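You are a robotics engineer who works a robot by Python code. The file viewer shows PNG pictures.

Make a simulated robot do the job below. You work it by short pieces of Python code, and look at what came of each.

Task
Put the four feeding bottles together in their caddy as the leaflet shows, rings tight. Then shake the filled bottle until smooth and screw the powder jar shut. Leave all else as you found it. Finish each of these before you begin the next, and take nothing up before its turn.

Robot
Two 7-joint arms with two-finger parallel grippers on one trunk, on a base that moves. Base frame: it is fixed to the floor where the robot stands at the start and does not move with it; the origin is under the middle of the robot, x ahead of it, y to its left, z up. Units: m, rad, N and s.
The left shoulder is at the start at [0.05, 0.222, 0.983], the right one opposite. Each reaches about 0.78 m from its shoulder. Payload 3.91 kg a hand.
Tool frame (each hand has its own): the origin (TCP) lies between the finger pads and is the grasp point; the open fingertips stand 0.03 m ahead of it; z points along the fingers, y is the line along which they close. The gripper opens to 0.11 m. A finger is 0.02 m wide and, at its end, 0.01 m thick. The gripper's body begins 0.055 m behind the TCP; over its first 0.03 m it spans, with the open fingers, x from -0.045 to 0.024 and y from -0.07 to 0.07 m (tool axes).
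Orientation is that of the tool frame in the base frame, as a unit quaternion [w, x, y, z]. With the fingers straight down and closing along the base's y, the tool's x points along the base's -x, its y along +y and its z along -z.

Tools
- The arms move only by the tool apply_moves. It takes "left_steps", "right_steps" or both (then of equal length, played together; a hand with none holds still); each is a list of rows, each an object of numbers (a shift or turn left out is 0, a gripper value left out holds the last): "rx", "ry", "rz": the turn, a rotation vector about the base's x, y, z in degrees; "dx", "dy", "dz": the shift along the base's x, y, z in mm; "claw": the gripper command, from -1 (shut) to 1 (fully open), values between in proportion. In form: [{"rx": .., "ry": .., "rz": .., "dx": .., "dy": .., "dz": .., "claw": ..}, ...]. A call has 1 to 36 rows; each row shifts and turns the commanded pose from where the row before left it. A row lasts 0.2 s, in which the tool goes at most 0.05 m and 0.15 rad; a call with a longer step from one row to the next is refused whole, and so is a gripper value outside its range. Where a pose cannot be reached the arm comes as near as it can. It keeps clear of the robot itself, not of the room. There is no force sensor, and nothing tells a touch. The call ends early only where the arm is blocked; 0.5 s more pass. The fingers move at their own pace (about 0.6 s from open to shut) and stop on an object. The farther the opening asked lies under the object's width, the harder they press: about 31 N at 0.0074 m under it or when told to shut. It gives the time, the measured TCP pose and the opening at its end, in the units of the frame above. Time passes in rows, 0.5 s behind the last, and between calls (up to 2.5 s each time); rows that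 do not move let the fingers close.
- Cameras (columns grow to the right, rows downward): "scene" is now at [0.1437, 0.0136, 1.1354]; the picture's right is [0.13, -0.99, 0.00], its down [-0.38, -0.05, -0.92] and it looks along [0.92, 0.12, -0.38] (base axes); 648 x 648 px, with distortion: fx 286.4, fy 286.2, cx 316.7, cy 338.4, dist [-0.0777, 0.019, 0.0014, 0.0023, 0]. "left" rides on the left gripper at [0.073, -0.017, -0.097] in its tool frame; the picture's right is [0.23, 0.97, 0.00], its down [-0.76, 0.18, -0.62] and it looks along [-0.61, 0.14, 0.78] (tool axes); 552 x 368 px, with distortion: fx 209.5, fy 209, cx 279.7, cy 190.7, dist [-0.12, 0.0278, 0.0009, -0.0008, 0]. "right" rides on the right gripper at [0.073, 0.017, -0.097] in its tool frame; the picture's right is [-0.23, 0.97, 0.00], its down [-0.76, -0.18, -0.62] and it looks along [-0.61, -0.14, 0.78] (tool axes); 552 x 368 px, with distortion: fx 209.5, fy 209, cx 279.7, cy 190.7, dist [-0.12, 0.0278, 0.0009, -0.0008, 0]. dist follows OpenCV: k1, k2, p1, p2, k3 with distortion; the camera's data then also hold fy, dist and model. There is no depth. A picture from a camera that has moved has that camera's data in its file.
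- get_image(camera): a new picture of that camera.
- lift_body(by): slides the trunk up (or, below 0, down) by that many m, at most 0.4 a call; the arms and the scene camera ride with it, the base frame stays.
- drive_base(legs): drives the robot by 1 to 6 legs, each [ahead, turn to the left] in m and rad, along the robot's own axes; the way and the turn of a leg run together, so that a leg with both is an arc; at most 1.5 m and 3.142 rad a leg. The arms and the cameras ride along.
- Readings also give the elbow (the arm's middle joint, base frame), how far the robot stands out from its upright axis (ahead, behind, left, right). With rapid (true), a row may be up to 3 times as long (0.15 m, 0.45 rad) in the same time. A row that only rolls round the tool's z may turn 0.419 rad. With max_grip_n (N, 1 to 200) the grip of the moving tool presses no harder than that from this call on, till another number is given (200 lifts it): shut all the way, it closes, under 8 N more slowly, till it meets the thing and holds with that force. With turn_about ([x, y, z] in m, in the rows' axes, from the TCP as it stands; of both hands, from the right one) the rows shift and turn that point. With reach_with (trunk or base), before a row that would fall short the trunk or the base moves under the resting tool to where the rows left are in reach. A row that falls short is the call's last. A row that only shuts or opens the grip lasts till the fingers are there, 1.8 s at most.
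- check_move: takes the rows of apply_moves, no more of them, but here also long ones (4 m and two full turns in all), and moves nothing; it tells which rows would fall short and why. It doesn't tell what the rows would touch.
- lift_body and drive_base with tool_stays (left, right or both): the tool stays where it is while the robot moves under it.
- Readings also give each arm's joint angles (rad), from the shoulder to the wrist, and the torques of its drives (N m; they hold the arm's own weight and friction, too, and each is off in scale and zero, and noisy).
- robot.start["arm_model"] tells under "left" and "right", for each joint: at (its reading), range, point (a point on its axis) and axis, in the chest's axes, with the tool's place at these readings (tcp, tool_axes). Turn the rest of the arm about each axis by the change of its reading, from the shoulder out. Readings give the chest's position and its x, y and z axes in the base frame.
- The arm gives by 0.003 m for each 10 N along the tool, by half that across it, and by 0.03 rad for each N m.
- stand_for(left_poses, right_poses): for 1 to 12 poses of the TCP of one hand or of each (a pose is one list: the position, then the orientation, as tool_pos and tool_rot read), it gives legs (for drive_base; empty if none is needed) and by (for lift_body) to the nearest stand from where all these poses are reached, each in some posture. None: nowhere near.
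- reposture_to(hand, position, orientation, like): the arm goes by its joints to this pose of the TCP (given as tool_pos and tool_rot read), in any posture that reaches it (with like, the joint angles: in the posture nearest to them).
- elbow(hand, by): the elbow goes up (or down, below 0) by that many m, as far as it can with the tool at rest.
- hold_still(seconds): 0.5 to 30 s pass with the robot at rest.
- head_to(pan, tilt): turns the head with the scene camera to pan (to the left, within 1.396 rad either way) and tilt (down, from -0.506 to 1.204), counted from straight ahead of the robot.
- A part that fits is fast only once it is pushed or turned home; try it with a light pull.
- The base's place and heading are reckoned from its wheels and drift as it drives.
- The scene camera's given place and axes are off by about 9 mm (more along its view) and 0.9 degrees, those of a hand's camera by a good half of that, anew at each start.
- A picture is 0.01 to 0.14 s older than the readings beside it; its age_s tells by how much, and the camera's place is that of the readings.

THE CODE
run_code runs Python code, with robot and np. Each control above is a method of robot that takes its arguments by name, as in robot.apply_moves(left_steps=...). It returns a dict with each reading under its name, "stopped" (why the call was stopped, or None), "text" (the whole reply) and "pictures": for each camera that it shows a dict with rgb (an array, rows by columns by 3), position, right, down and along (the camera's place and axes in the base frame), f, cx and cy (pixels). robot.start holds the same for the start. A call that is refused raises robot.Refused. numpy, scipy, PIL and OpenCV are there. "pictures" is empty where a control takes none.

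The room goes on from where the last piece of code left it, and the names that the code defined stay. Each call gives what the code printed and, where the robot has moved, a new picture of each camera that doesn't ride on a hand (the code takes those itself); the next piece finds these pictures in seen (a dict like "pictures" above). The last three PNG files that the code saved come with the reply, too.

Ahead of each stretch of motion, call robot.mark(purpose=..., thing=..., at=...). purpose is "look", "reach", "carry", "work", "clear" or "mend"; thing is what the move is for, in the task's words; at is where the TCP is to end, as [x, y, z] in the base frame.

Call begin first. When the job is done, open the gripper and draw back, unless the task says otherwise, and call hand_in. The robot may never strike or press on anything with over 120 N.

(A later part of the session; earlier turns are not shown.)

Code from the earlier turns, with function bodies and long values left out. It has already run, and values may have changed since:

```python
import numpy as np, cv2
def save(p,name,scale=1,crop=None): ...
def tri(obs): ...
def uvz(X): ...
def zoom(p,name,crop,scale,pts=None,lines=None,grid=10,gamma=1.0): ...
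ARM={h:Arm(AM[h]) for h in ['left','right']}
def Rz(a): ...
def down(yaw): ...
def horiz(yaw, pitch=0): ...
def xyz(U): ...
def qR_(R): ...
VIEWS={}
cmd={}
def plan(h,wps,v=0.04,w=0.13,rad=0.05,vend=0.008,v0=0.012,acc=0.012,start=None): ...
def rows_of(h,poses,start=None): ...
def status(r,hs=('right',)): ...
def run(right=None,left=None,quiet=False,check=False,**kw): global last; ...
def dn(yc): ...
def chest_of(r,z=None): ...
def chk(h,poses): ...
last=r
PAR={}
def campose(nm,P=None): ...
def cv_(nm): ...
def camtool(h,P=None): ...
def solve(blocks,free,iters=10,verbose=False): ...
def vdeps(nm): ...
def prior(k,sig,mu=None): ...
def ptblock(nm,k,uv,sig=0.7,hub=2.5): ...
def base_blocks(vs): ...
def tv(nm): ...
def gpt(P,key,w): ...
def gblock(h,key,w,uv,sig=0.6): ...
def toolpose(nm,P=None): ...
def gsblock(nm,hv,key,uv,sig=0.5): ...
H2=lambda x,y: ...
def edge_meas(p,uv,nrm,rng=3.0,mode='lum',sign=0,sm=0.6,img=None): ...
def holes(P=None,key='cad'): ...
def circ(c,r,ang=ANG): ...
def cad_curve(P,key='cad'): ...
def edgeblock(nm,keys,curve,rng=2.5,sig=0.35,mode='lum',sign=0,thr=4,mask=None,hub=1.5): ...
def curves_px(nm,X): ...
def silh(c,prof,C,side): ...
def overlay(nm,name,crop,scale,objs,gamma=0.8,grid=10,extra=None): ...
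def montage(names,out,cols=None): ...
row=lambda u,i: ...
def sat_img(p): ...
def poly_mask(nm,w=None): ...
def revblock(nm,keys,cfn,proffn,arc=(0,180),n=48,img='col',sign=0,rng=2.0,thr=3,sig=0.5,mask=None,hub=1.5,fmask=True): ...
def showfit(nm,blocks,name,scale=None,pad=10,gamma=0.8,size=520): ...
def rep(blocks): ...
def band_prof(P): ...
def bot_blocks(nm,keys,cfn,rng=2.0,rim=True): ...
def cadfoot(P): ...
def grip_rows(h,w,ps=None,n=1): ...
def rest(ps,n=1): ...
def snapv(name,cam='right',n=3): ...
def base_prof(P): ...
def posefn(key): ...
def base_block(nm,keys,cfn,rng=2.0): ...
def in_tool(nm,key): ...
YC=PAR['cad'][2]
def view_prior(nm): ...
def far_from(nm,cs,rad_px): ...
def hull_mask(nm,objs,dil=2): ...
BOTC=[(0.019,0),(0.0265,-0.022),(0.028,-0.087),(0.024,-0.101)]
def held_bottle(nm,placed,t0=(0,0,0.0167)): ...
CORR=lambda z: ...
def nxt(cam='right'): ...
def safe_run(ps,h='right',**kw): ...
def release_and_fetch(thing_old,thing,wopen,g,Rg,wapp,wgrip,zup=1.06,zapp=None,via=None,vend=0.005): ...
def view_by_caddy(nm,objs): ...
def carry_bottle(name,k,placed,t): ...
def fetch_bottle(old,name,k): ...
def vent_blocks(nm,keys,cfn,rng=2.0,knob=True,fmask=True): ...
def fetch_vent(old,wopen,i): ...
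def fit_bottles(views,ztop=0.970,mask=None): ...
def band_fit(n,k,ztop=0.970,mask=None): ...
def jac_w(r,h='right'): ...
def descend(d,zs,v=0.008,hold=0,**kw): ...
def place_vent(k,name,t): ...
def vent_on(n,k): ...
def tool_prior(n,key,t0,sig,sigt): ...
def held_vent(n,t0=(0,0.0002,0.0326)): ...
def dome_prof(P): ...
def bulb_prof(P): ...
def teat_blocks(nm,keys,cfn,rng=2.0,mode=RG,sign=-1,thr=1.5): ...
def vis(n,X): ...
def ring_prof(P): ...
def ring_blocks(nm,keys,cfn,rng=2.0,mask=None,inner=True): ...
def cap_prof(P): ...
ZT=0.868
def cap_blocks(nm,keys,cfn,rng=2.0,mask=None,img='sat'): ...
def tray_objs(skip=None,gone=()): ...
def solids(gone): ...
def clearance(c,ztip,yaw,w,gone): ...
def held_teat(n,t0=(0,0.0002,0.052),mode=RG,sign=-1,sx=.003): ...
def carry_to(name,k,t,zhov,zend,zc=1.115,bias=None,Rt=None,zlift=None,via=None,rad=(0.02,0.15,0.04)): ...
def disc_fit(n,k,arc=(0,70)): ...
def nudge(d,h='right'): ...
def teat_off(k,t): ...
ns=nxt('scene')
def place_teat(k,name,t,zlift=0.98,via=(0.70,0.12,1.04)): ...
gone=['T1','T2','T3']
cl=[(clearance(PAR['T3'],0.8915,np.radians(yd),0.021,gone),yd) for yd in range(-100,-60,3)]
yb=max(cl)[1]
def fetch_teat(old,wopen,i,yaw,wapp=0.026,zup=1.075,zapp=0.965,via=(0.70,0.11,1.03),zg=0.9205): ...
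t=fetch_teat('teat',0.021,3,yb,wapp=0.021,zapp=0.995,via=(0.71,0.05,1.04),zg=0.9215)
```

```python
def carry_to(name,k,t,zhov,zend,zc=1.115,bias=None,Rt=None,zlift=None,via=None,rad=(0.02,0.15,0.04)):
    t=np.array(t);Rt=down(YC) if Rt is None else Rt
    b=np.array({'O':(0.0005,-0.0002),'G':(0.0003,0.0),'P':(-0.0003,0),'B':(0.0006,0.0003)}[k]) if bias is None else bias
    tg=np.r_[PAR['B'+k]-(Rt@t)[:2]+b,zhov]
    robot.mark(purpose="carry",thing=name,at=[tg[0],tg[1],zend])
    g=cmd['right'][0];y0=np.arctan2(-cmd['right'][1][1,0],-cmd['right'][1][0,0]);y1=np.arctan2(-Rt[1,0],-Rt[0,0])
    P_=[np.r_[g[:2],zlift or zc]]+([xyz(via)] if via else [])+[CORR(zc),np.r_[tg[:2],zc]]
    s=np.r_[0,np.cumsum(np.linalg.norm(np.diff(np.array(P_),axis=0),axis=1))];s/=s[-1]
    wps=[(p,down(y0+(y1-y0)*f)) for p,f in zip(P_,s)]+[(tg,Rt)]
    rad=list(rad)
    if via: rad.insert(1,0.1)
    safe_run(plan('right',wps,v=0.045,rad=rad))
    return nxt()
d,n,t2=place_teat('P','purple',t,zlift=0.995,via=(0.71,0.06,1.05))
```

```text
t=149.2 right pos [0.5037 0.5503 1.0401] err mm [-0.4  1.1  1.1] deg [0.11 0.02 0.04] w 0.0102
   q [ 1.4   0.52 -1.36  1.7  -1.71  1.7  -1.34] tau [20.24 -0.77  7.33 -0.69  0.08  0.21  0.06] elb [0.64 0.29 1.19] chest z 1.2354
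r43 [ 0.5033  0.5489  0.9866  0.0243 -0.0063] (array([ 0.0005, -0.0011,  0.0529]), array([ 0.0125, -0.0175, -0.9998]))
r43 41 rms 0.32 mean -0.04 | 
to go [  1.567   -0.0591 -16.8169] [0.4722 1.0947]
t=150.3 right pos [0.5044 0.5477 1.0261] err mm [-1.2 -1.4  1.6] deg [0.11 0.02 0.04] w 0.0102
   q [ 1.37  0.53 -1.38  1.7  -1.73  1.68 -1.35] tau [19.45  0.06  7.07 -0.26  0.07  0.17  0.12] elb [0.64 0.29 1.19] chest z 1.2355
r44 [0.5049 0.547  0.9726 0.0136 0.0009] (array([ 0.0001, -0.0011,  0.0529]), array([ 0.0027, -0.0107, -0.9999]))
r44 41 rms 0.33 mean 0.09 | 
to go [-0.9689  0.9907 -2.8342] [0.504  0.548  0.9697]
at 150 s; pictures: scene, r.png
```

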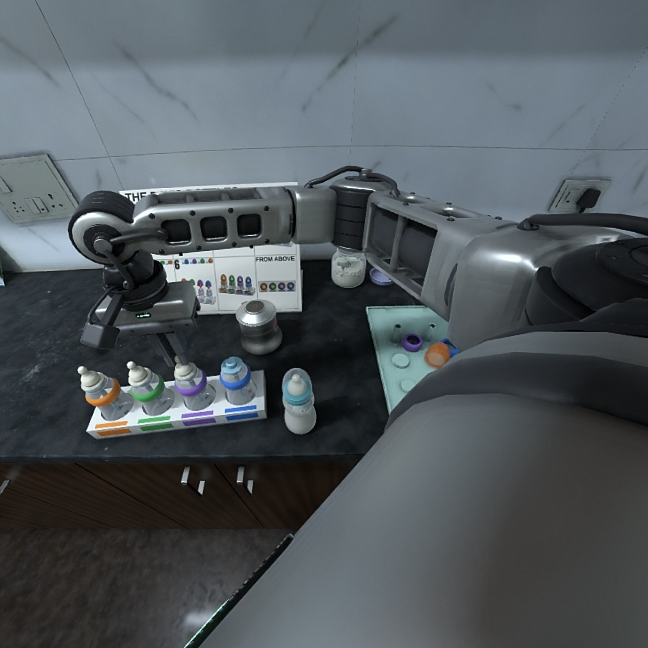

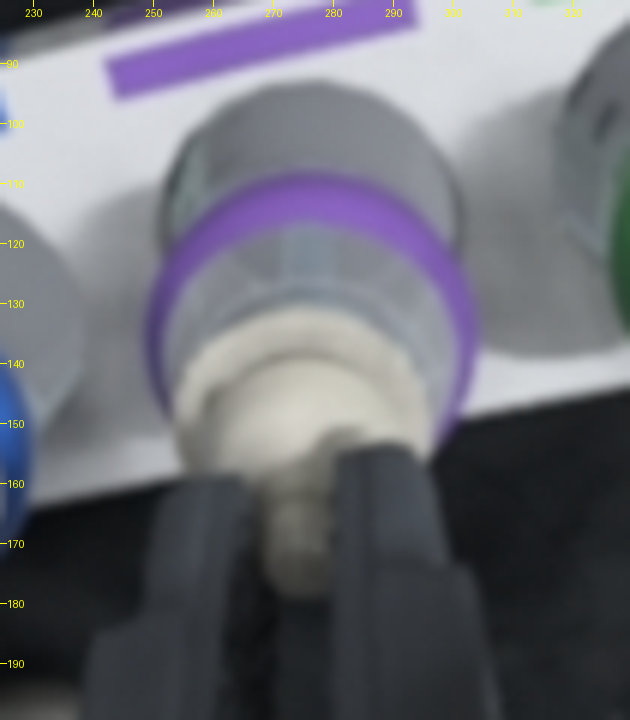

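```python
nudge([-0.0014,0.0015,0.0013])
d,n=teat_off('P',t2)
```

```text
t=150.8 right pos [0.5041 0.5495 1.0263] err mm [-0.1 -1.1  0.5] deg [0.11 0.02 0.04] w 0.0101
   q [ 1.37  0.52 -1.38  1.7  -1.73  1.68 -1.35] tau [20.27 -0.45  7.65 -0.63  0.04  0.2   0.06] elb [0.64 0.29 1.19] chest z 1.2354
r45 [ 0.504   0.5488  0.9729 -0.0034  0.0036] (array([ 0.0001, -0.0008,  0.053 ]), array([-0.0058,  0.0048, -1.    ]))
r45 41 rms 0.23 mean 0.08 | 
to go [ 0.5466 -0.9467 -3.1535] [0.5046 0.5479 0.9697]
at 151 s; pictures: scene, r.png
```

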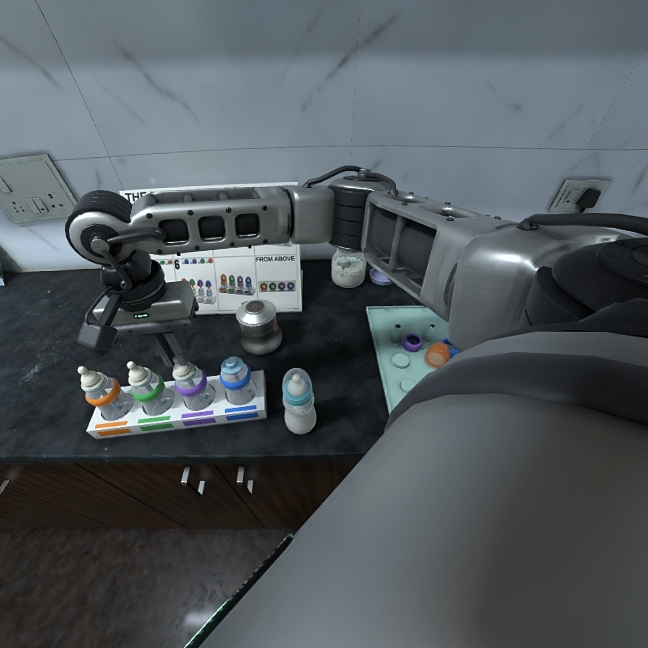

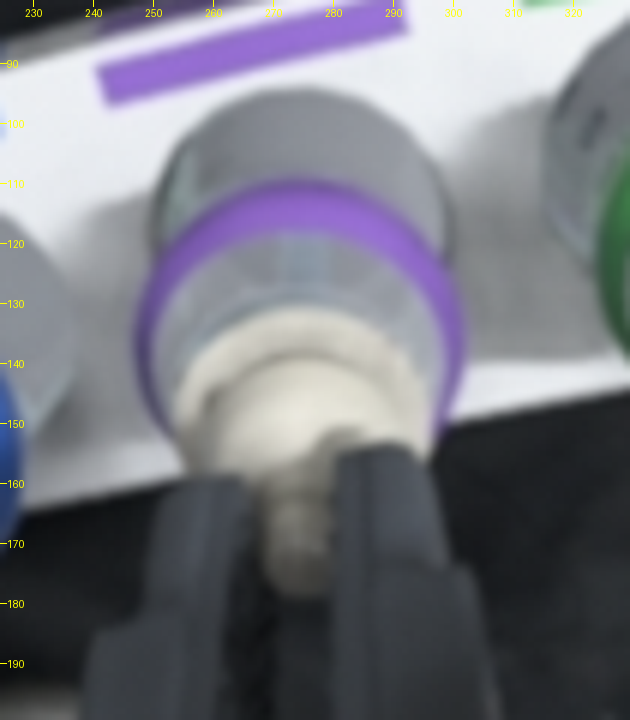

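```python
nudge([0.0005,-0.0009,0.0])
d,n=teat_off('P',t2)
t=fetch_teat('teat',0.026,4,-60,zapp=0.985,via=(0.70,0.02,1.04))
```

```text
t=151.3 right pos [0.5046 0.5485 1.0259] err mm [-0.1 -1.2  0.1] deg [ 0.02 -0.11 -0.07] w 0.0101
   q [ 1.37  0.52 -1.38  1.7  -1.73  1.68 -1.35] tau [19.13  0.35  7.57 -0.24 -0.02  0.13  0.17] elb [0.64 0.29 1.18] chest z 1.2354
r46 [ 0.505   0.5479  0.9735  0.0089 -0.0019] (array([-0.    , -0.0012,  0.053 ]), array([ 0.0013, -0.0066, -1.    ]))
r46 40 rms 0.33 mean 0.04 | 
to go [ 0.111   0.1597 -3.7274] [0.5051 0.5481 0.9698]
t=158.0 right pos [ 0.6048 -0.0662  0.9195] err mm [-1.   1.3 -1. ] deg [-0.16 -0.04  0.1 ] w 0.0098
   q [ 0.7   2.35 -2.01  2.07 -1.3   0.37 -1.74] tau [-2.24  7.47  2.6  -1.76 -0.03  0.16  0.13] elb [ 0.49 -0.08  1.38] chest z 1.2322
r47 [ 0.6056 -0.0689  0.8676 -0.006   0.0026] (array([-0.0022, -0.0009,  0.0521]), array([-0.0008,  0.0054, -1.    ]))
r47 39 rms 0.14 mean 0.02 |
at 158 s; pictures: scene, r.png, r2.png
```

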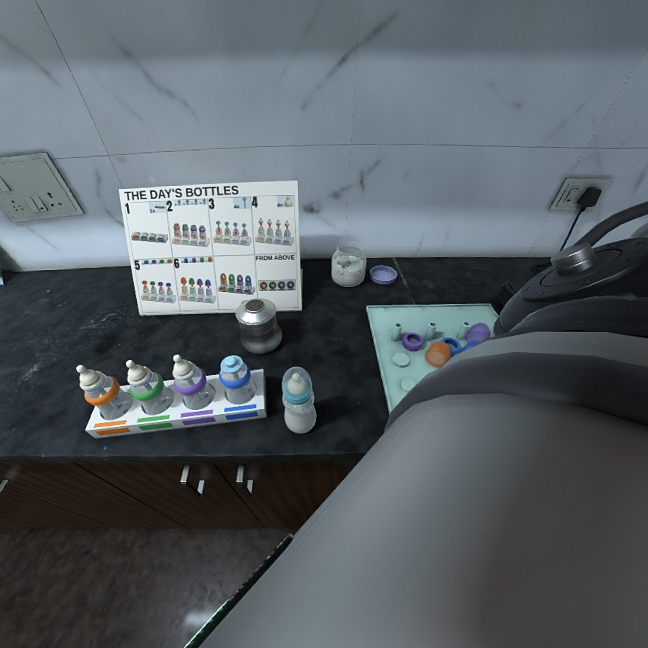

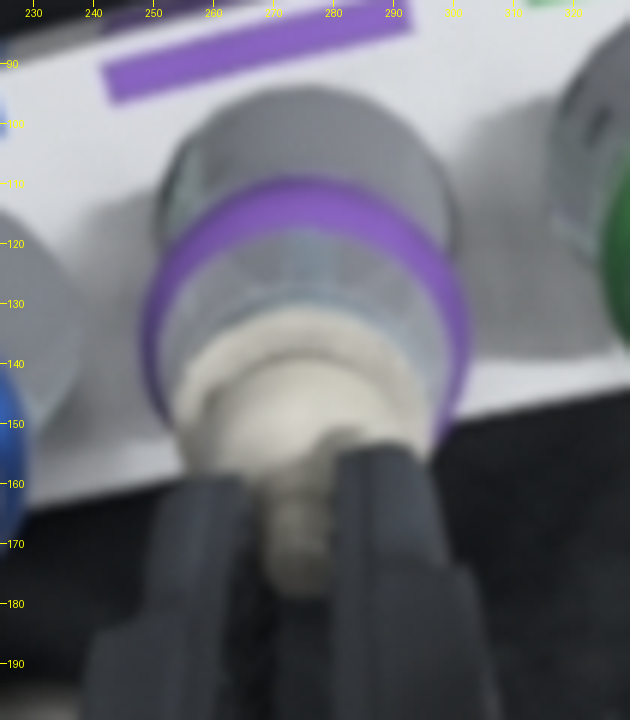

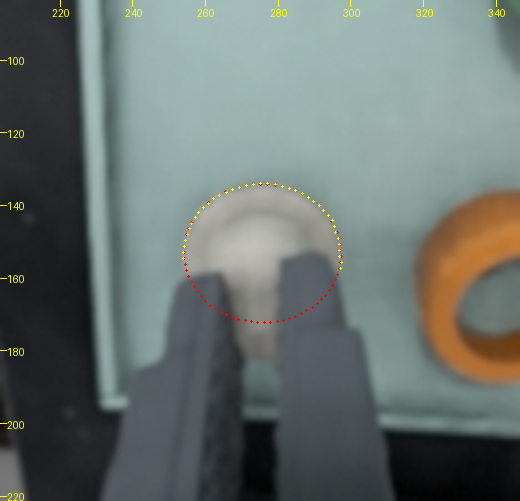

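```python
d,n,t2=place_teat('B','blue',t,zlift=0.985,via=(0.70,0.02,1.04))
```

```text
t=162.6 right pos [0.5274 0.4762 1.0389] err mm [-1.3 -0.9 -0.1] deg [-0.08 -0.25 -0.07] w 0.0098
   q [-0.95  2.57  0.78  1.97 -1.2   1.03 -1.41] tau [16.78  0.42  5.89 -2.32  0.08  0.07  0.06] elb [0.63 0.25 1.37] chest z 1.2335
r48 [ 0.53    0.4765  0.9872  0.0251 -0.0031] (array([-0.0021, -0.0006,  0.0522]), array([ 0.0074, -0.0263, -0.9996]))
r48 38 rms 0.33 mean -0.03 | 
to go [  1.2199  -0.3923 -17.0753] [ 0.7286 -0.5903]
t=163.7 right pos [0.5302 0.4758 1.0239] err mm [ 0.3 -0.9  0.1] deg [-0.08 -0.25 -0.07] w 0.0097
   q [-0.99  2.56  0.78  1.96 -1.24  1.02 -1.4 ] tau [16.54  0.51  5.06 -2.14  0.04  0.14  0.13] elb [0.63 0.25 1.36] chest z 1.2332
r49 [ 0.5329  0.4761  0.9715  0.0048 -0.0045] (array([-0.0028, -0.0009,  0.0522]), array([ 0.002, -0.005, -1.   ]))
r49 35 rms 0.34 mean 0.03 | 
to go [-1.8504  0.4226 -1.6511] [0.5311 0.4765 0.9698]
at 164 s; pictures: scene, r.png
```

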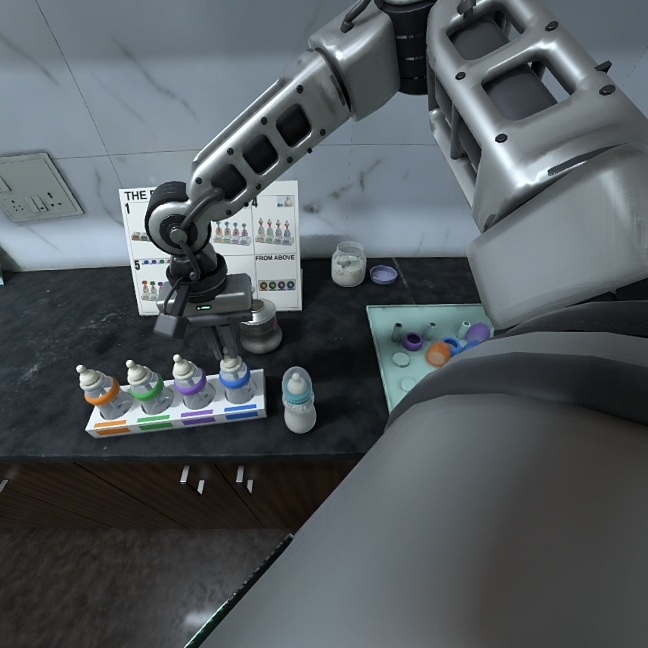

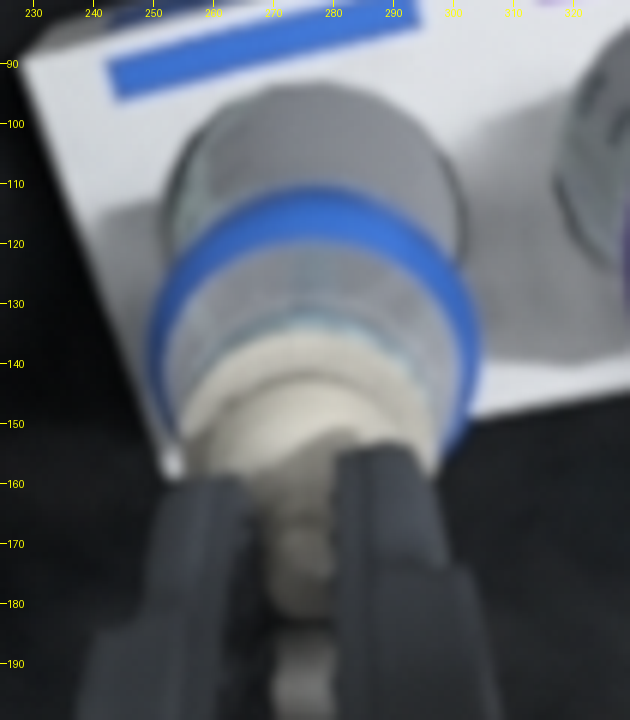

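```python
nudge([-0.0018,0.0004,0.001])
d,n=teat_off('B',t2)
```

```text
t=164.2 right pos [0.527  0.4768 1.0241] err mm [-1.1 -0.3 -0.7] deg [-0.08 -0.24  0.15] w 0.0097
   q [-0.99  2.57  0.78  1.96 -1.24  1.01 -1.39] tau [17.13  1.36  5.7  -2.13 -0.03  0.08  0.18] elb [0.63 0.25 1.36] chest z 1.2331
r50 [ 0.5308  0.4772  0.9709 -0.0081 -0.0003] (array([-0.0026, -0.0007,  0.0522]), array([-0.0069,  0.005 , -1.    ]))
r50 36 rms 0.31 mean 0.04 | 
to go [ 0.1557 -0.4282 -1.2512] [0.531  0.4768 0.9696]
at 164 s; pictures: scene, r.png
```

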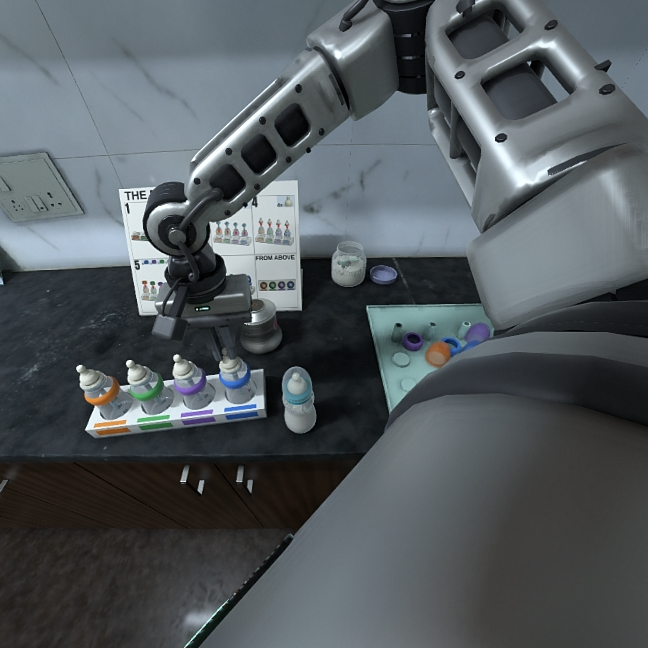

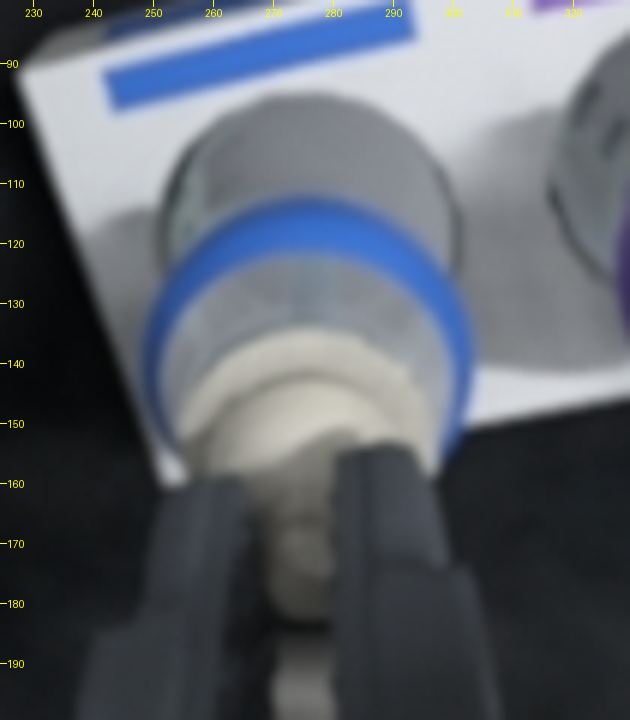

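```python
PAR['BG']=np.array([0.4796,0.618]);PAR['BP']=np.array([0.5047,0.5479]);PAR['BB']=np.array([0.531,0.4766])
g=np.r_[PAR['RO'],0.96]
ps,pp=release_and_fetch('teat','ring',0.026,g,down(np.radians(-25)),0.056,None,zup=1.075,zapp=0.995,via=[(xyz([0.71,0.03,1.04]),dn(-0.5),0.056)])
run(right=ps,quiet=True)
robot.mark(purpose="reach",thing='orange ring',at=list(np.r_[PAR['RO'],0.902]))
safe_run(pp)
n=nxt();ns=nxt('scene');zoom(VIEWS[ns],'s.png',(60,335,280,440),5);save(VIEWS[n],'r.png',2)
```

```text
t=169.1 right pos [ 0.6594 -0.0554  0.9606] err mm [-1.2  0.1  0.6] deg [-0.34  0.07 -0.18] w 0.0559
   q [-1.    0.45  1.36  1.98 -2.03  1.82 -2.44] tau [-3.19  4.7   6.49  0.88 -0.11  0.14  0.18] elb [ 0.38 -0.11  1.09] chest z 1.2338
at 169 s; pictures: scene, s.png, r.png
```

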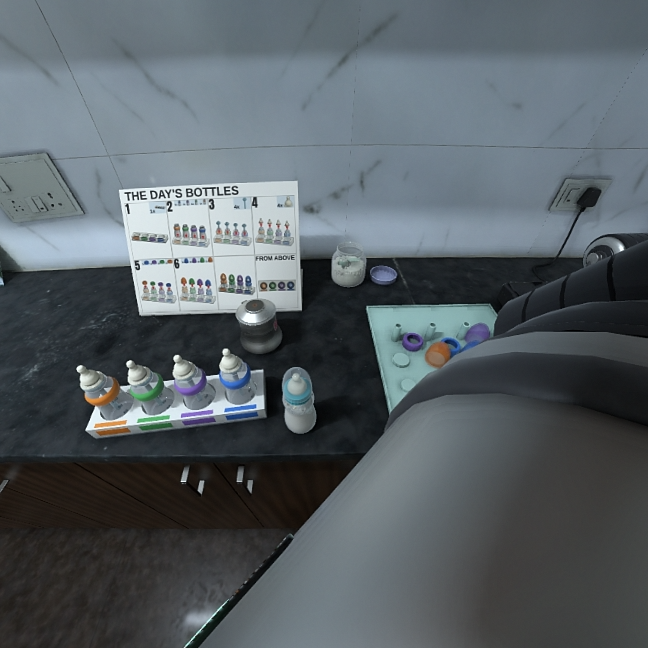

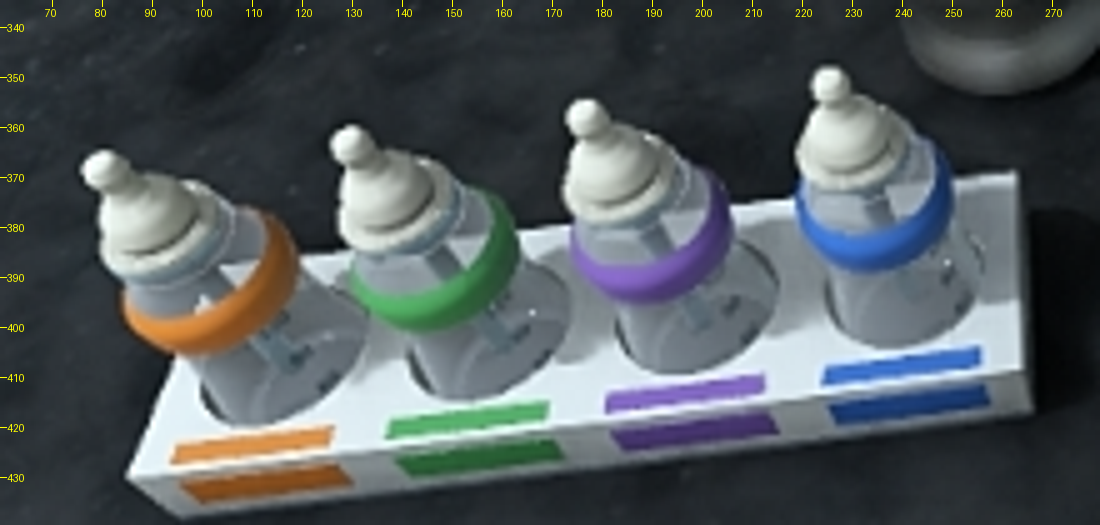

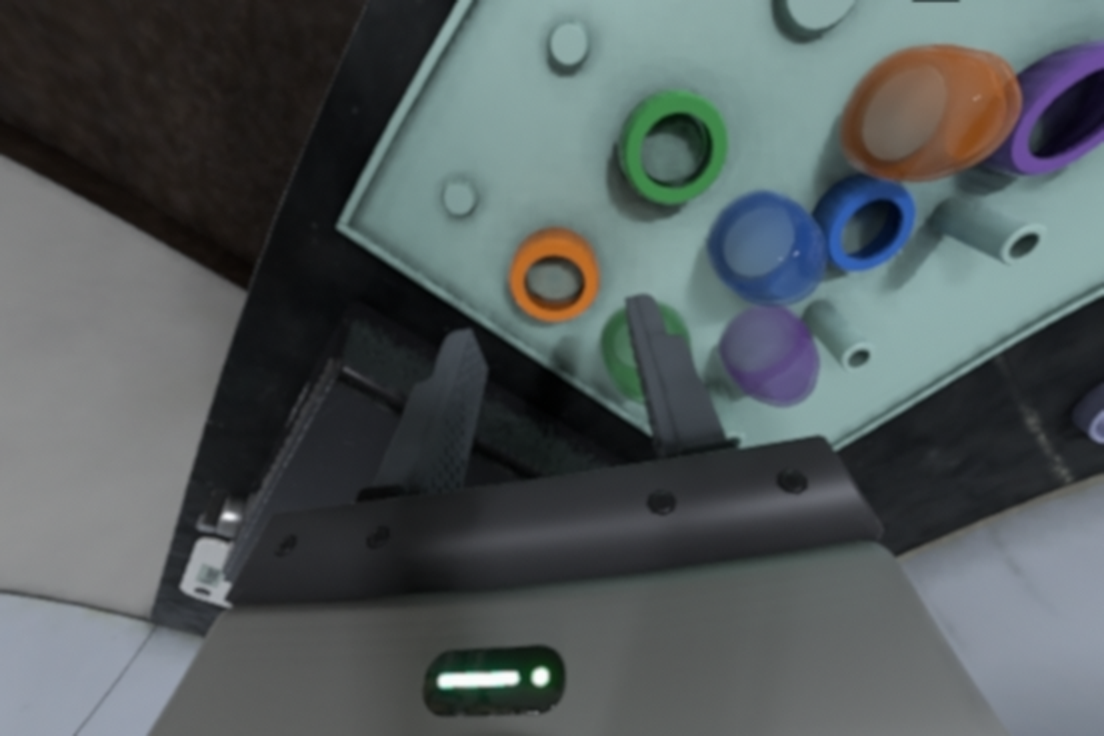

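```python
X,res=tri([(cv_(n),*H2(343,371)),(cv_('r29'),*H2(118,236)),(cv_('r3'),*H2(47,255))]);print('hot plate corner',X,uvz(X),res)
PIT=0.12
RH=horiz(YC,PIT);DH=RH[:,2]
def hold_pose(k,back=0.0,z=0.918): return np.r_[PAR['B'+k],z]-(0.014+back)*DH
c,C=chest_of(last)
qL=np.array(last['left_joint angles'])
pL=hold_pose('O',0.10)+[0,0,0.10]+Rz(YC)@[0,0.03,0];print(pL,uvz(pL))
for tgt in [pL,hold_pose('O',0.05),hold_pose('O'),hold_pose('B',0.05),hold_pose('B')]:
    M=[ARM['left'].ik(C.T@(tgt-c),C.T@RH,s,iters=120,center=0.3) for s in ([0.56,0.42,-1.0,1.7,2.3,0.5,1.8],[0.56,0.42,-1.0,1.7,-0.6,-0.3,-1.8])]
    for q,e in M: print(q.round(2),round(e,4),uvz(c+C@ARM['left'].fk(q,True)[2][3]).round(2))
q1,e=ARM['left'].ik(C.T@(pL-c),C.T@RH,[0.56,0.42,-1.0,1.7,2.3,0.5,1.8],iters=120,center=0.3)
for s in np.linspace(0,1,9):
    x,R,Pp,A=ARM['left'].fk(qL+(q1-qL)*s,True);print(uvz(c+C@x).round(2),uvz(c+C@Pp[3]).round(2),uvz(C@R[:,2]).round(1))
```

```text
hot plate corner [ 0.6211 -0.1434  0.9229] [ 0.5748 -0.2755  0.9229] [0.0007, 0.0011, 0.0004]
[0.3395 0.6833 1.0316] [0.4804 0.5927 1.0316]
[ 0.94  1.04 -1.52  2.11  2.4   0.5   1.87] 0.0 [0.03 0.66 1.13]
[ 0.62  1.   -1.15  2.11 -0.54 -0.39 -1.6 ] 0.0 [0.01 0.64 1.09]
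[ 0.46  0.66 -1.12  1.73  2.09  0.31  1.81] 0.0 [0.07 0.59 1.02]
[ 0.36  0.62 -0.98  1.73 -0.95 -0.23 -1.52] 0.0 [0.06 0.57 1.  ]
[ 0.54  0.51 -1.13  1.54  2.08  0.26  1.82] 0.0 [0.12 0.58 1.01]
[ 0.47  0.48 -1.01  1.54 -0.96 -0.2  -1.51] 0.0 [0.11 0.57 1.  ]
[ 0.19  0.2  -1.25  1.78  2.12  0.65  1.27] 0.0 [0.12 0.46 0.94]
[ 0.32  0.23 -1.38  1.78 -1.   -0.76 -1.76] 0.0 [0.13 0.49 0.96]
[ 0.3   0.09 -1.24  1.59  2.15  0.61  1.33] 0.0 [0.16 0.46 0.95]
[ 0.44  0.12 -1.4   1.59 -0.96 -0.73 -1.68] 0.0 [0.18 0.49 0.97]
[0.22 0.64 1.29] [-0.05  0.57  1.42] [-0.  0. -1.]
[0.24 0.67 1.25] [-0.08  0.58  1.38] [ 0.3 -0.1 -1. ]
[0.26 0.69 1.21] [-0.1   0.59  1.34] [ 0.6 -0.1 -0.8]
[0.29 0.71 1.18] [-0.1   0.6   1.29] [ 0.7 -0.1 -0.6]
[0.33 0.71 1.14] [-0.1   0.61  1.25] [ 0.9 -0.1 -0.5]
[0.38 0.7  1.11] [-0.08  0.63  1.21] [ 0.9 -0.1 -0.3]
[0.42 0.67 1.08] [-0.05  0.64  1.17] [ 1.   0.  -0.2]
[0.45 0.64 1.06] [-0.01  0.65  1.15] [ 1.   0.1 -0.1]
[0.48 0.59 1.03] [0.03 0.66 1.13] [ 1.   0.1 -0.1]
at 169 s; pictures: none, as the robot has not moved
```

```python
pL=hold_pose('O',0.09)+[0,0,0.04]
q1,e=ARM['left'].ik(C.T@(pL-c),C.T@RH,[0.56,0.7,-1.1,1.9,2.2,0.4,1.8],iters=120,center=0.1);print(q1,e,uvz(pL))
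for s in np.linspace(0,1,7):
    x,R,Pp,A=ARM['left'].fk(qL+(q1-qL)*s,True);print(uvz(c+C@x).round(2),end=' ')
robot.mark(purpose="reach",thing="orange feeding bottle, to hold it",at=list(hold_pose('O')))
r=robot.reposture_to(hand='left',position=[float(x) for x in pL],orientation=qR_(RH),like=[float(x) for x in q1]);last=r
cmd['left']=[pL,RH,0.11];status(r,('left','right'))
nl=nxt('left');save(VIEWS[nl],'l.png',2)
```

```text
[ 0.5707  0.8642 -1.2657  1.9822  2.2499  0.449   1.7681] 2.8419510087369437e-16 [0.4936 0.564  0.9705]
[0.22 0.64 1.29] [0.25 0.68 1.23] [0.29 0.71 1.17] [0.33 0.72 1.1 ] [0.39 0.7  1.05] [0.45 0.64 1.  ] [0.49 0.56 0.97] Traceback (most recent call last):
  File "code75", line 7, in <module>
    r=robot.reposture_to(hand='left',position=[float(x) for x in pL],orientation=qR_(RH),like=[float(x) for x in q1]);last=r
Refused: it found no way there; nothing moved
at 169 s; pictures: scene
```

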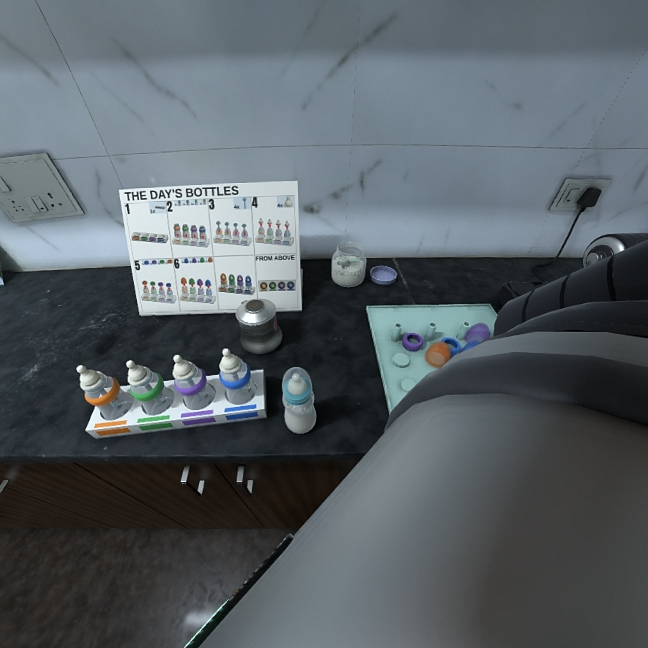

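```python
for back,up,side in [(0.10,0.10,0.03),(0.14,0.13,0.05),(0.2,0.15,0.08)]:
    pL=hold_pose('O',back)+[0,0,up]+Rz(YC)@[0,side,0]
    q1,e=ARM['left'].ik(C.T@(pL-c),C.T@RH,[0.56,0.9,-1.1,1.9,2.2,0.4,1.8],iters=120,center=0.1);print(q1,e,uvz(pL))
    try:
        r=robot.reposture_to(hand='left',position=[float(x) for x in pL],orientation=qR_(RH),like=[float(x) for x in q1]);last=r
        cmd['left']=[pL,RH,0.11];status(r,('left','right'))
        nl=nxt('left');save(VIEWS[nl],'l.png',2);break
    except robot.Refused as ex: print('refused',ex)
```

```text
[ 0.8647  1.0319 -1.4336  2.1126  2.4303  0.4738  1.8053] 2.789181296527765e-16 [0.4804 0.5927 1.0316]
t=172.8 left pos [0.3404 0.6829 1.0319] err mm [ 0.9 -0.4  0.3] deg [-0.08 -0.07 -0.12] w 0.1099
   q [ 0.8   1.03 -1.37  2.11  2.44  0.45  1.77] tau [ 9.96  2.74  5.3   2.64 -0.41  0.1  -0.04] elb [-0.12  0.64  1.12] chest z 1.2351
t=172.8 right pos [ 0.6596 -0.0555  0.9607] err mm [-1.   0.   0.7] deg [-0.34  0.07 -0.18] w 0.0559
   q [-1.    0.45  1.35  1.98 -2.03  1.81 -2.44] tau [-3.3   4.57  6.51  0.77  0.01  0.18  0.14] elb [ 0.38 -0.11  1.09] chest z 1.2351
at 173 s; pictures: scene, l.png
```

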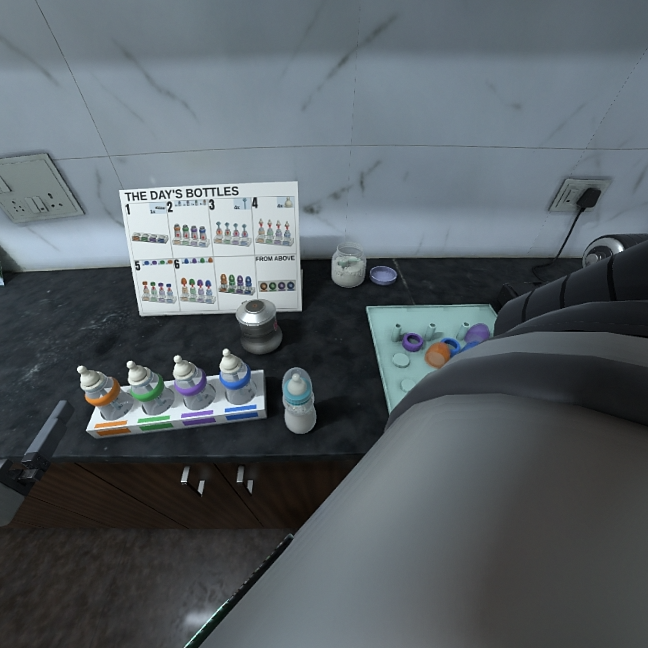

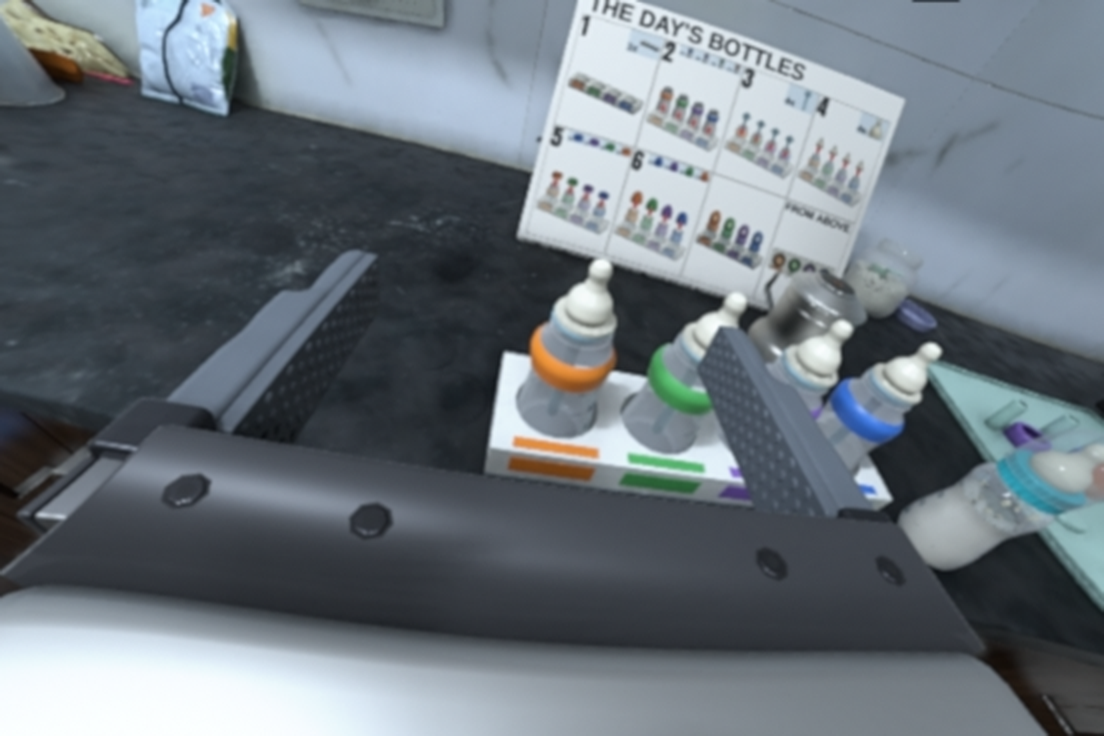

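```python
seq=[(hold_pose('O',0.05),RH),(hold_pose('O'),RH),(hold_pose('O',0.05),RH)]
for k in 'GPB': seq+=[(hold_pose(k,0.05),RH),(hold_pose(k),RH),(hold_pose(k,0.05),RH)]
print(chk('left',seq))
for it in range(3):
    Bk=sum([bot_blocks(nl,['B'+k],lambda P,k=k:np.r_[P['B'+k],0.970],rng=2.5,rim=False) for k in 'OG'],[])
    E=[edgeblock(nl,['cad'],cad_curve,rng=2.5,sign=1,thr=8,sig=0.6,mask=hull_mask(nl,[(np.r_[PAR['B'+j],0.97],BOTC) for j in 'OGPB']))]
    solve(Bk+E+[prior('v_'+nl,[.002]*3+[.004]*3)],['v_'+nl],2)
print(PAR['v_'+nl]*1000);rep(Bk+E)
def held_ring(n,t0,sx=.003,tilt=0.02):
    x,R=toolpose(n);c0=x+R@np.array(t0);PAR['o']=np.r_[c0,0,0]
    for it in range(3):
        Bk=[revblock(n,['o'],posefn('o'),ring_prof,arc=(0,180),n=72,img='sat',sign=-1,rng=3.0 if it==0 else 1.5,thr=3),
            revblock(n,['o'],posefn('o'),lambda P:[P['sh_ring'][1],0],arc=(0,180),n=72,img='col',rng=3.0 if it==0 else 1.5,thr=3)]
        solve(Bk+[tool_prior(n,'o',t0,[sx,.001,.001],tilt)],['o'],3)
    print(n,PAR['o'],in_tool(n,'o'));rep(Bk);return in_tool(n,'o')[0],Bk
# refine rings from the picture above them
for it in range(3):
    Bk=sum([ring_blocks(n,['R'+k],lambda P,k=k:np.r_[P['R'+k],P['sh_ring'][0]],rng=3) for k in 'OG'],[])+sum([cap_blocks(n,['C'+k],lambda P,k=k:np.r_[P['C'+k],ZT],rng=3) for k in 'OBP'],[])
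    solve(Bk+[view_prior(n)],['v_'+n],2)
print(PAR['v_'+n]*1000,(toolpose(n)[0]-cmd['right'][0])*1000);rep(Bk)
```

```text
every row is in reach
[ 2.2842 -0.6875  0.5167  3.4286  4.3927 -1.1921]
l53 22 rms 0.14 mean -0.02 | l53 29 rms 0.49 mean -0.31 | l53 15 rms 0.25 mean 0.17 | l53 24 rms 0.27 mean -0.18 | l53 24 rms 0.83 mean -0.51 | 
[-0.6486  0.9506 -1.0296  0.22   -3.4121  1.0098] [-1.1144  0.8163 -0.3301]
r51 48 rms 0.22 mean -0.14 | r51 48 rms 0.30 mean -0.14 | r51 48 rms 0.54 mean 0.19 | r51 48 rms 0.28 mean -0.01 | r51 72 rms 0.40 mean 0.09 | r51 67 rms 0.60 mean -0.17 | r51 38 rms 1.68 mean 1.13 |
at 173 s; pictures: scene
```

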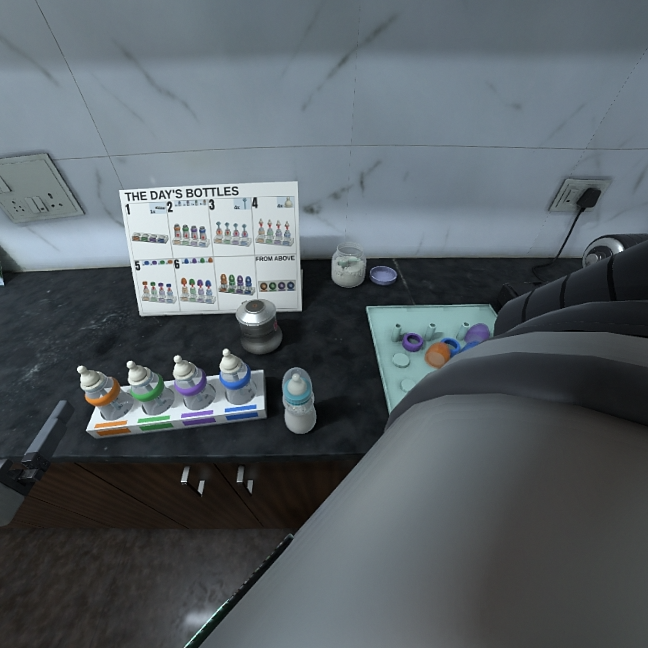

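```python
g=np.r_[PAR['RO']+[0.0008,-0.0005],0.9025]
robot.mark(purpose="reach",thing='orange ring',at=list(g))
pl=plan('left',[(hold_pose('O',0.075)+[0,0,0.02],RH,0.062),(hold_pose('O',0.05),RH,0.062)],v=0.035,rad=0.03)
pr=plan('right',[(g,None,0.056)],v=0.02,vend=0.005)
print(len(pl),len(pr))
pr=rest(pr,max(1,len(pl)-len(pr)))
run(right=pr+grip_rows('right',0.033,pr),left=pl)
n=nxt();t,Bk=held_ring(n,(0,-0.0005,0.0172));showfit(n,Bk,'r2.png',pad=30)
nl=nxt('left');save(VIEWS[nl],'l.png',2)
def left_sees(nl,k):
    tb,B2=band_fit(nl,k);x,R=toolpose(nl);rep(B2)
    a=np.r_[tb[:2],0.918];print('bottle axis in left tool',R.T@(a-x),'vs map',(tb[:2]-PAR['B'+k])*1000);return R.T@(a-x),B2
a,B2=left_sees(nl,'O')
```

```text
7 5
t=174.9 right pos [ 0.6606 -0.0568  0.9015] err mm [-0.8 -0.8 -1. ] deg [-0.34  0.07 -0.18] w 0.0417
   q [-0.95  0.42  1.21  1.9  -2.13  1.68 -2.48] tau [-3.31  5.64  6.3   1.03 -0.04  0.14  0.12] elb [ 0.38 -0.1   1.07] chest z 1.2328
t=174.9 left pos [0.3979 0.6717 0.9256] err mm [ 1.7  0.6 -0.1] deg [-0.09  0.02 -0.11] w 0.0624
   q [ 0.6   0.7  -1.31  1.73  2.03  0.41  1.98] tau [10.48  1.76  4.73  4.01 -0.36  0.37 -0.04] elb [-0.06  0.61  1.04] chest z 1.2328
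r54 [ 0.6593 -0.0555  0.8872  0.0171  0.0179] (array([0.0019, 0.0003, 0.0148]), array([-0.0267, -0.0127, -0.9996]))
r54 56 rms 0.36 mean -0.12 | r54 72 rms 0.20 mean 0.10 | 
l55 22 rms 0.39 mean 0.26 | l55 26 rms 0.69 mean -0.19 | 
bottle axis in left tool [-0.0011 -0.0019  0.0594] vs map [-2.461   0.4031]
at 175 s; pictures: scene, r2.png, l.png
```

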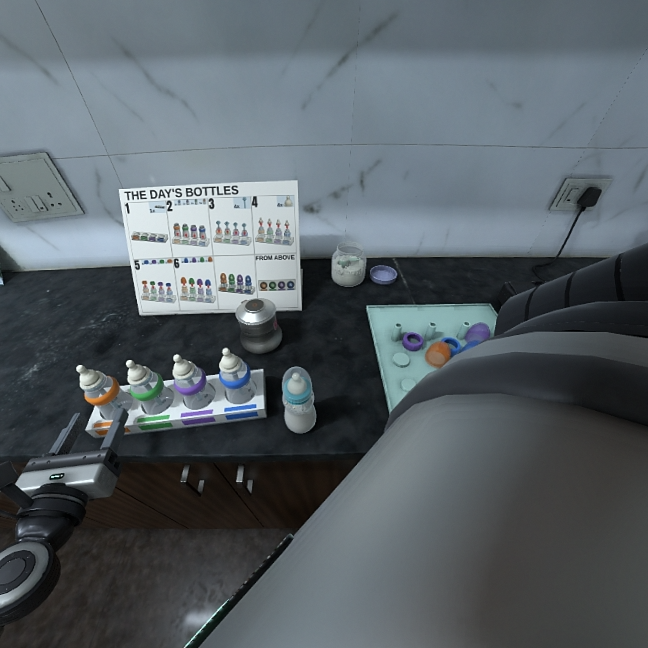

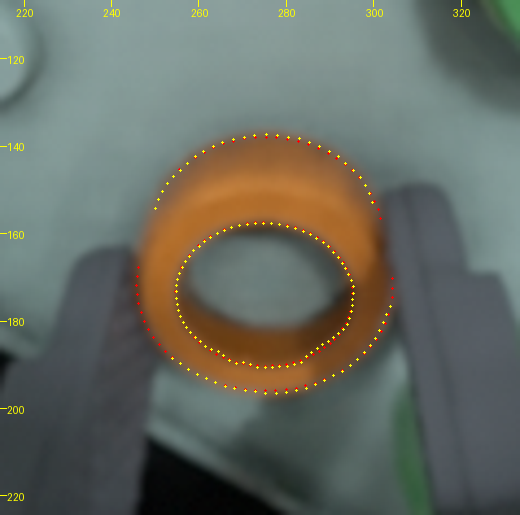

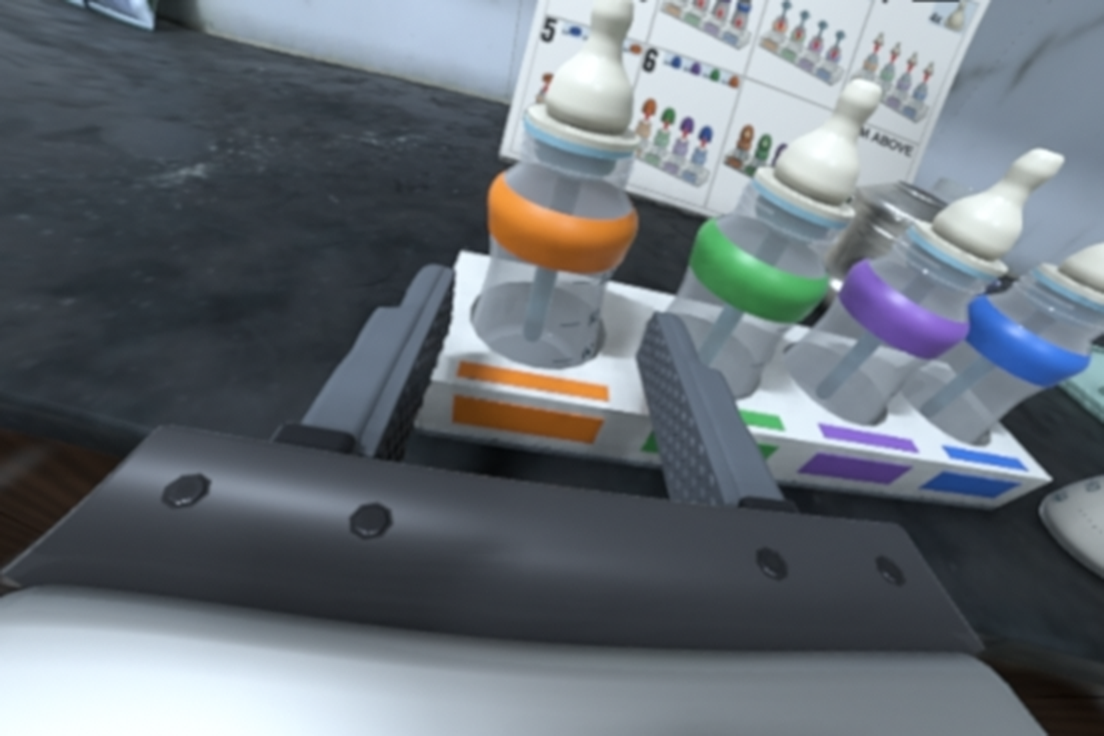

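```python
# ring shape from this close view (ring flat on the tray)
x,R=toolpose(n);PAR['o']=np.r_[PAR['RO'],0.8853,0,0];sr=PAR['sh_ring'].copy()
for it in range(3):
    Bk=[revblock(n,['o','sh_ring'],posefn('o'),ring_prof,arc=(0,180),n=72,img='sat',sign=-1,rng=2,thr=3),revblock(n,['o','sh_ring'],posefn('o'),lambda P:[P['sh_ring'][1],0],arc=(0,180),n=72,img='col',rng=2,thr=3)]
    solve(Bk+[prior('o',[.002,.002,.0002,.003,.003],np.r_[PAR['RO'],0.8853,0,0]),prior('sh_ring',[.0001,.001,.001,.0003,.001,.0005],sr)],['o','sh_ring'],3)
print(PAR['sh_ring'],PAR['o'],in_tool(n,'o'));rep(Bk);t=in_tool(n,'o')[0]
def carry_plan(k,t,zhov,zc,Rt,zlift,via,rad=(0.012,0.15,0.025),bias=(0,0)):
    tg=np.r_[PAR['B'+k]-(Rt@t)[:2]+bias,zhov]
    g=cmd['right'][0];y0=np.arctan2(-cmd['right'][1][1,0],-cmd['right'][1][0,0]);y1=np.arctan2(-Rt[1,0],-Rt[0,0])
    P_=[np.r_[g[:2],zlift or zc]]+([xyz(via)] if via else [])+[CORR(zc),np.r_[tg[:2],zc]]
    s=np.r_[0,np.cumsum(np.linalg.norm(np.diff(np.array(P_),axis=0),axis=1))];s/=s[-1]
    wps=[(p,down(y0+(y1-y0)*f)) for p,f in zip(P_,s)]+[(tg,Rt)]
    rad=list(rad)
    if via: rad.insert(1,0.1)
    return plan('right',wps,v=0.045,rad=rad)
YS=np.radians(82)
pr=carry_plan('O',t,1.0225,1.08,down(YS),0.965,(0.70,0.02,1.03))
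LAT=Rz(YC)@[0,1,0]
hp=hold_pose('O')+0.0013*LAT-0.002*DH
pl=plan('left',[(hp-0.035*DH,RH,0.060),(hp,RH,0.060)],v=0.015,vend=0.005,rad=0.01)
pl=rest(pl,1);pl=pl+grip_rows('left',0.036,pl,4)
print(len(pr),len(pl));c_=run(right=pr,left=pl,check=True)
```

```text
[ 0.8853  0.0141  0.0203 -0.0007  0.0206 -0.017 ] [ 0.6603 -0.0564  0.8853  0.0012 -0.0002] (array([ 0.0007, -0.    ,  0.0167]), array([-0.0035, -0.006 , -1.    ]))
r54 54 rms 0.18 mean 0.01 | r54 72 rms 0.29 mean 0.02 | 
25 10
25 rows: right hand would fall short: row 18, 19, 20, 21, 22, 23, 24 (row 18: joint 1, 2 at its end (1 is at the shoulder); short by 0.044 m and 0.105 rad; another posture of the arm reaches the last pose; with reach_with the robot looks for a place from which the rows are in reach)
at 175 s; pictures: scene
```

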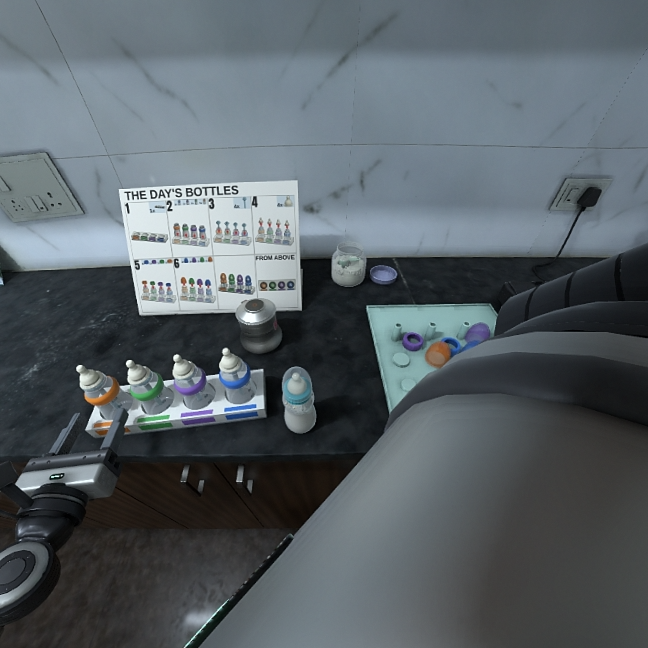

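```python
def carry_plan(k,t,zhov,zc,Rt,zlift,vias,rad=(0.012,0.025),bias=(0,0),corr=None):
    tg=np.r_[PAR['B'+k]-(Rt@t)[:2]+bias,zhov]
    g=cmd['right'][0];y0=np.arctan2(-cmd['right'][1][1,0],-cmd['right'][1][0,0]);y1=np.arctan2(-Rt[1,0],-Rt[0,0])
    P_=[np.r_[g[:2],zlift or zc]]+[xyz(v) for v in vias]+[CORR(zc) if corr is None else xyz(corr),np.r_[tg[:2],zc]]
    s=np.r_[0,np.cumsum(np.linalg.norm(np.diff(np.array(P_),axis=0),axis=1))];s/=s[-1]
    wps=[(p,down(y0+(y1-y0)*f)) for p,f in zip(P_,s)]+[(tg,Rt)]
    return plan('right',wps,v=0.045,rad=[rad[0]]+[0.1]*(len(vias)+1)+[rad[1]])
for vias,corr in [([(0.70,0.12,0.965)],(0.68,0.27,1.07)),([(0.74,0.14,0.96)],(0.70,0.28,1.07)),([(0.80,0.0,0.96),(0.76,0.17,0.96)],(0.70,0.29,1.07)),([(0.66,0.12,0.96)],(0.68,0.27,1.07))]:
    pr=carry_plan('O',t,1.0225,1.08,down(YS),0.96,vias,corr=corr)
    print(vias,robot.check_move(right_steps=rows_of('right',pr))['text'][:150])
```

```text
[(0.7, 0.12, 0.965)] every row is in reach
[(0.74, 0.14, 0.96)] every row is in reach
[(0.8, 0.0, 0.96), (0.76, 0.17, 0.96)] every row is in reach
[(0.66, 0.12, 0.96)] every row is in reach
at 175 s; pictures: scene
```

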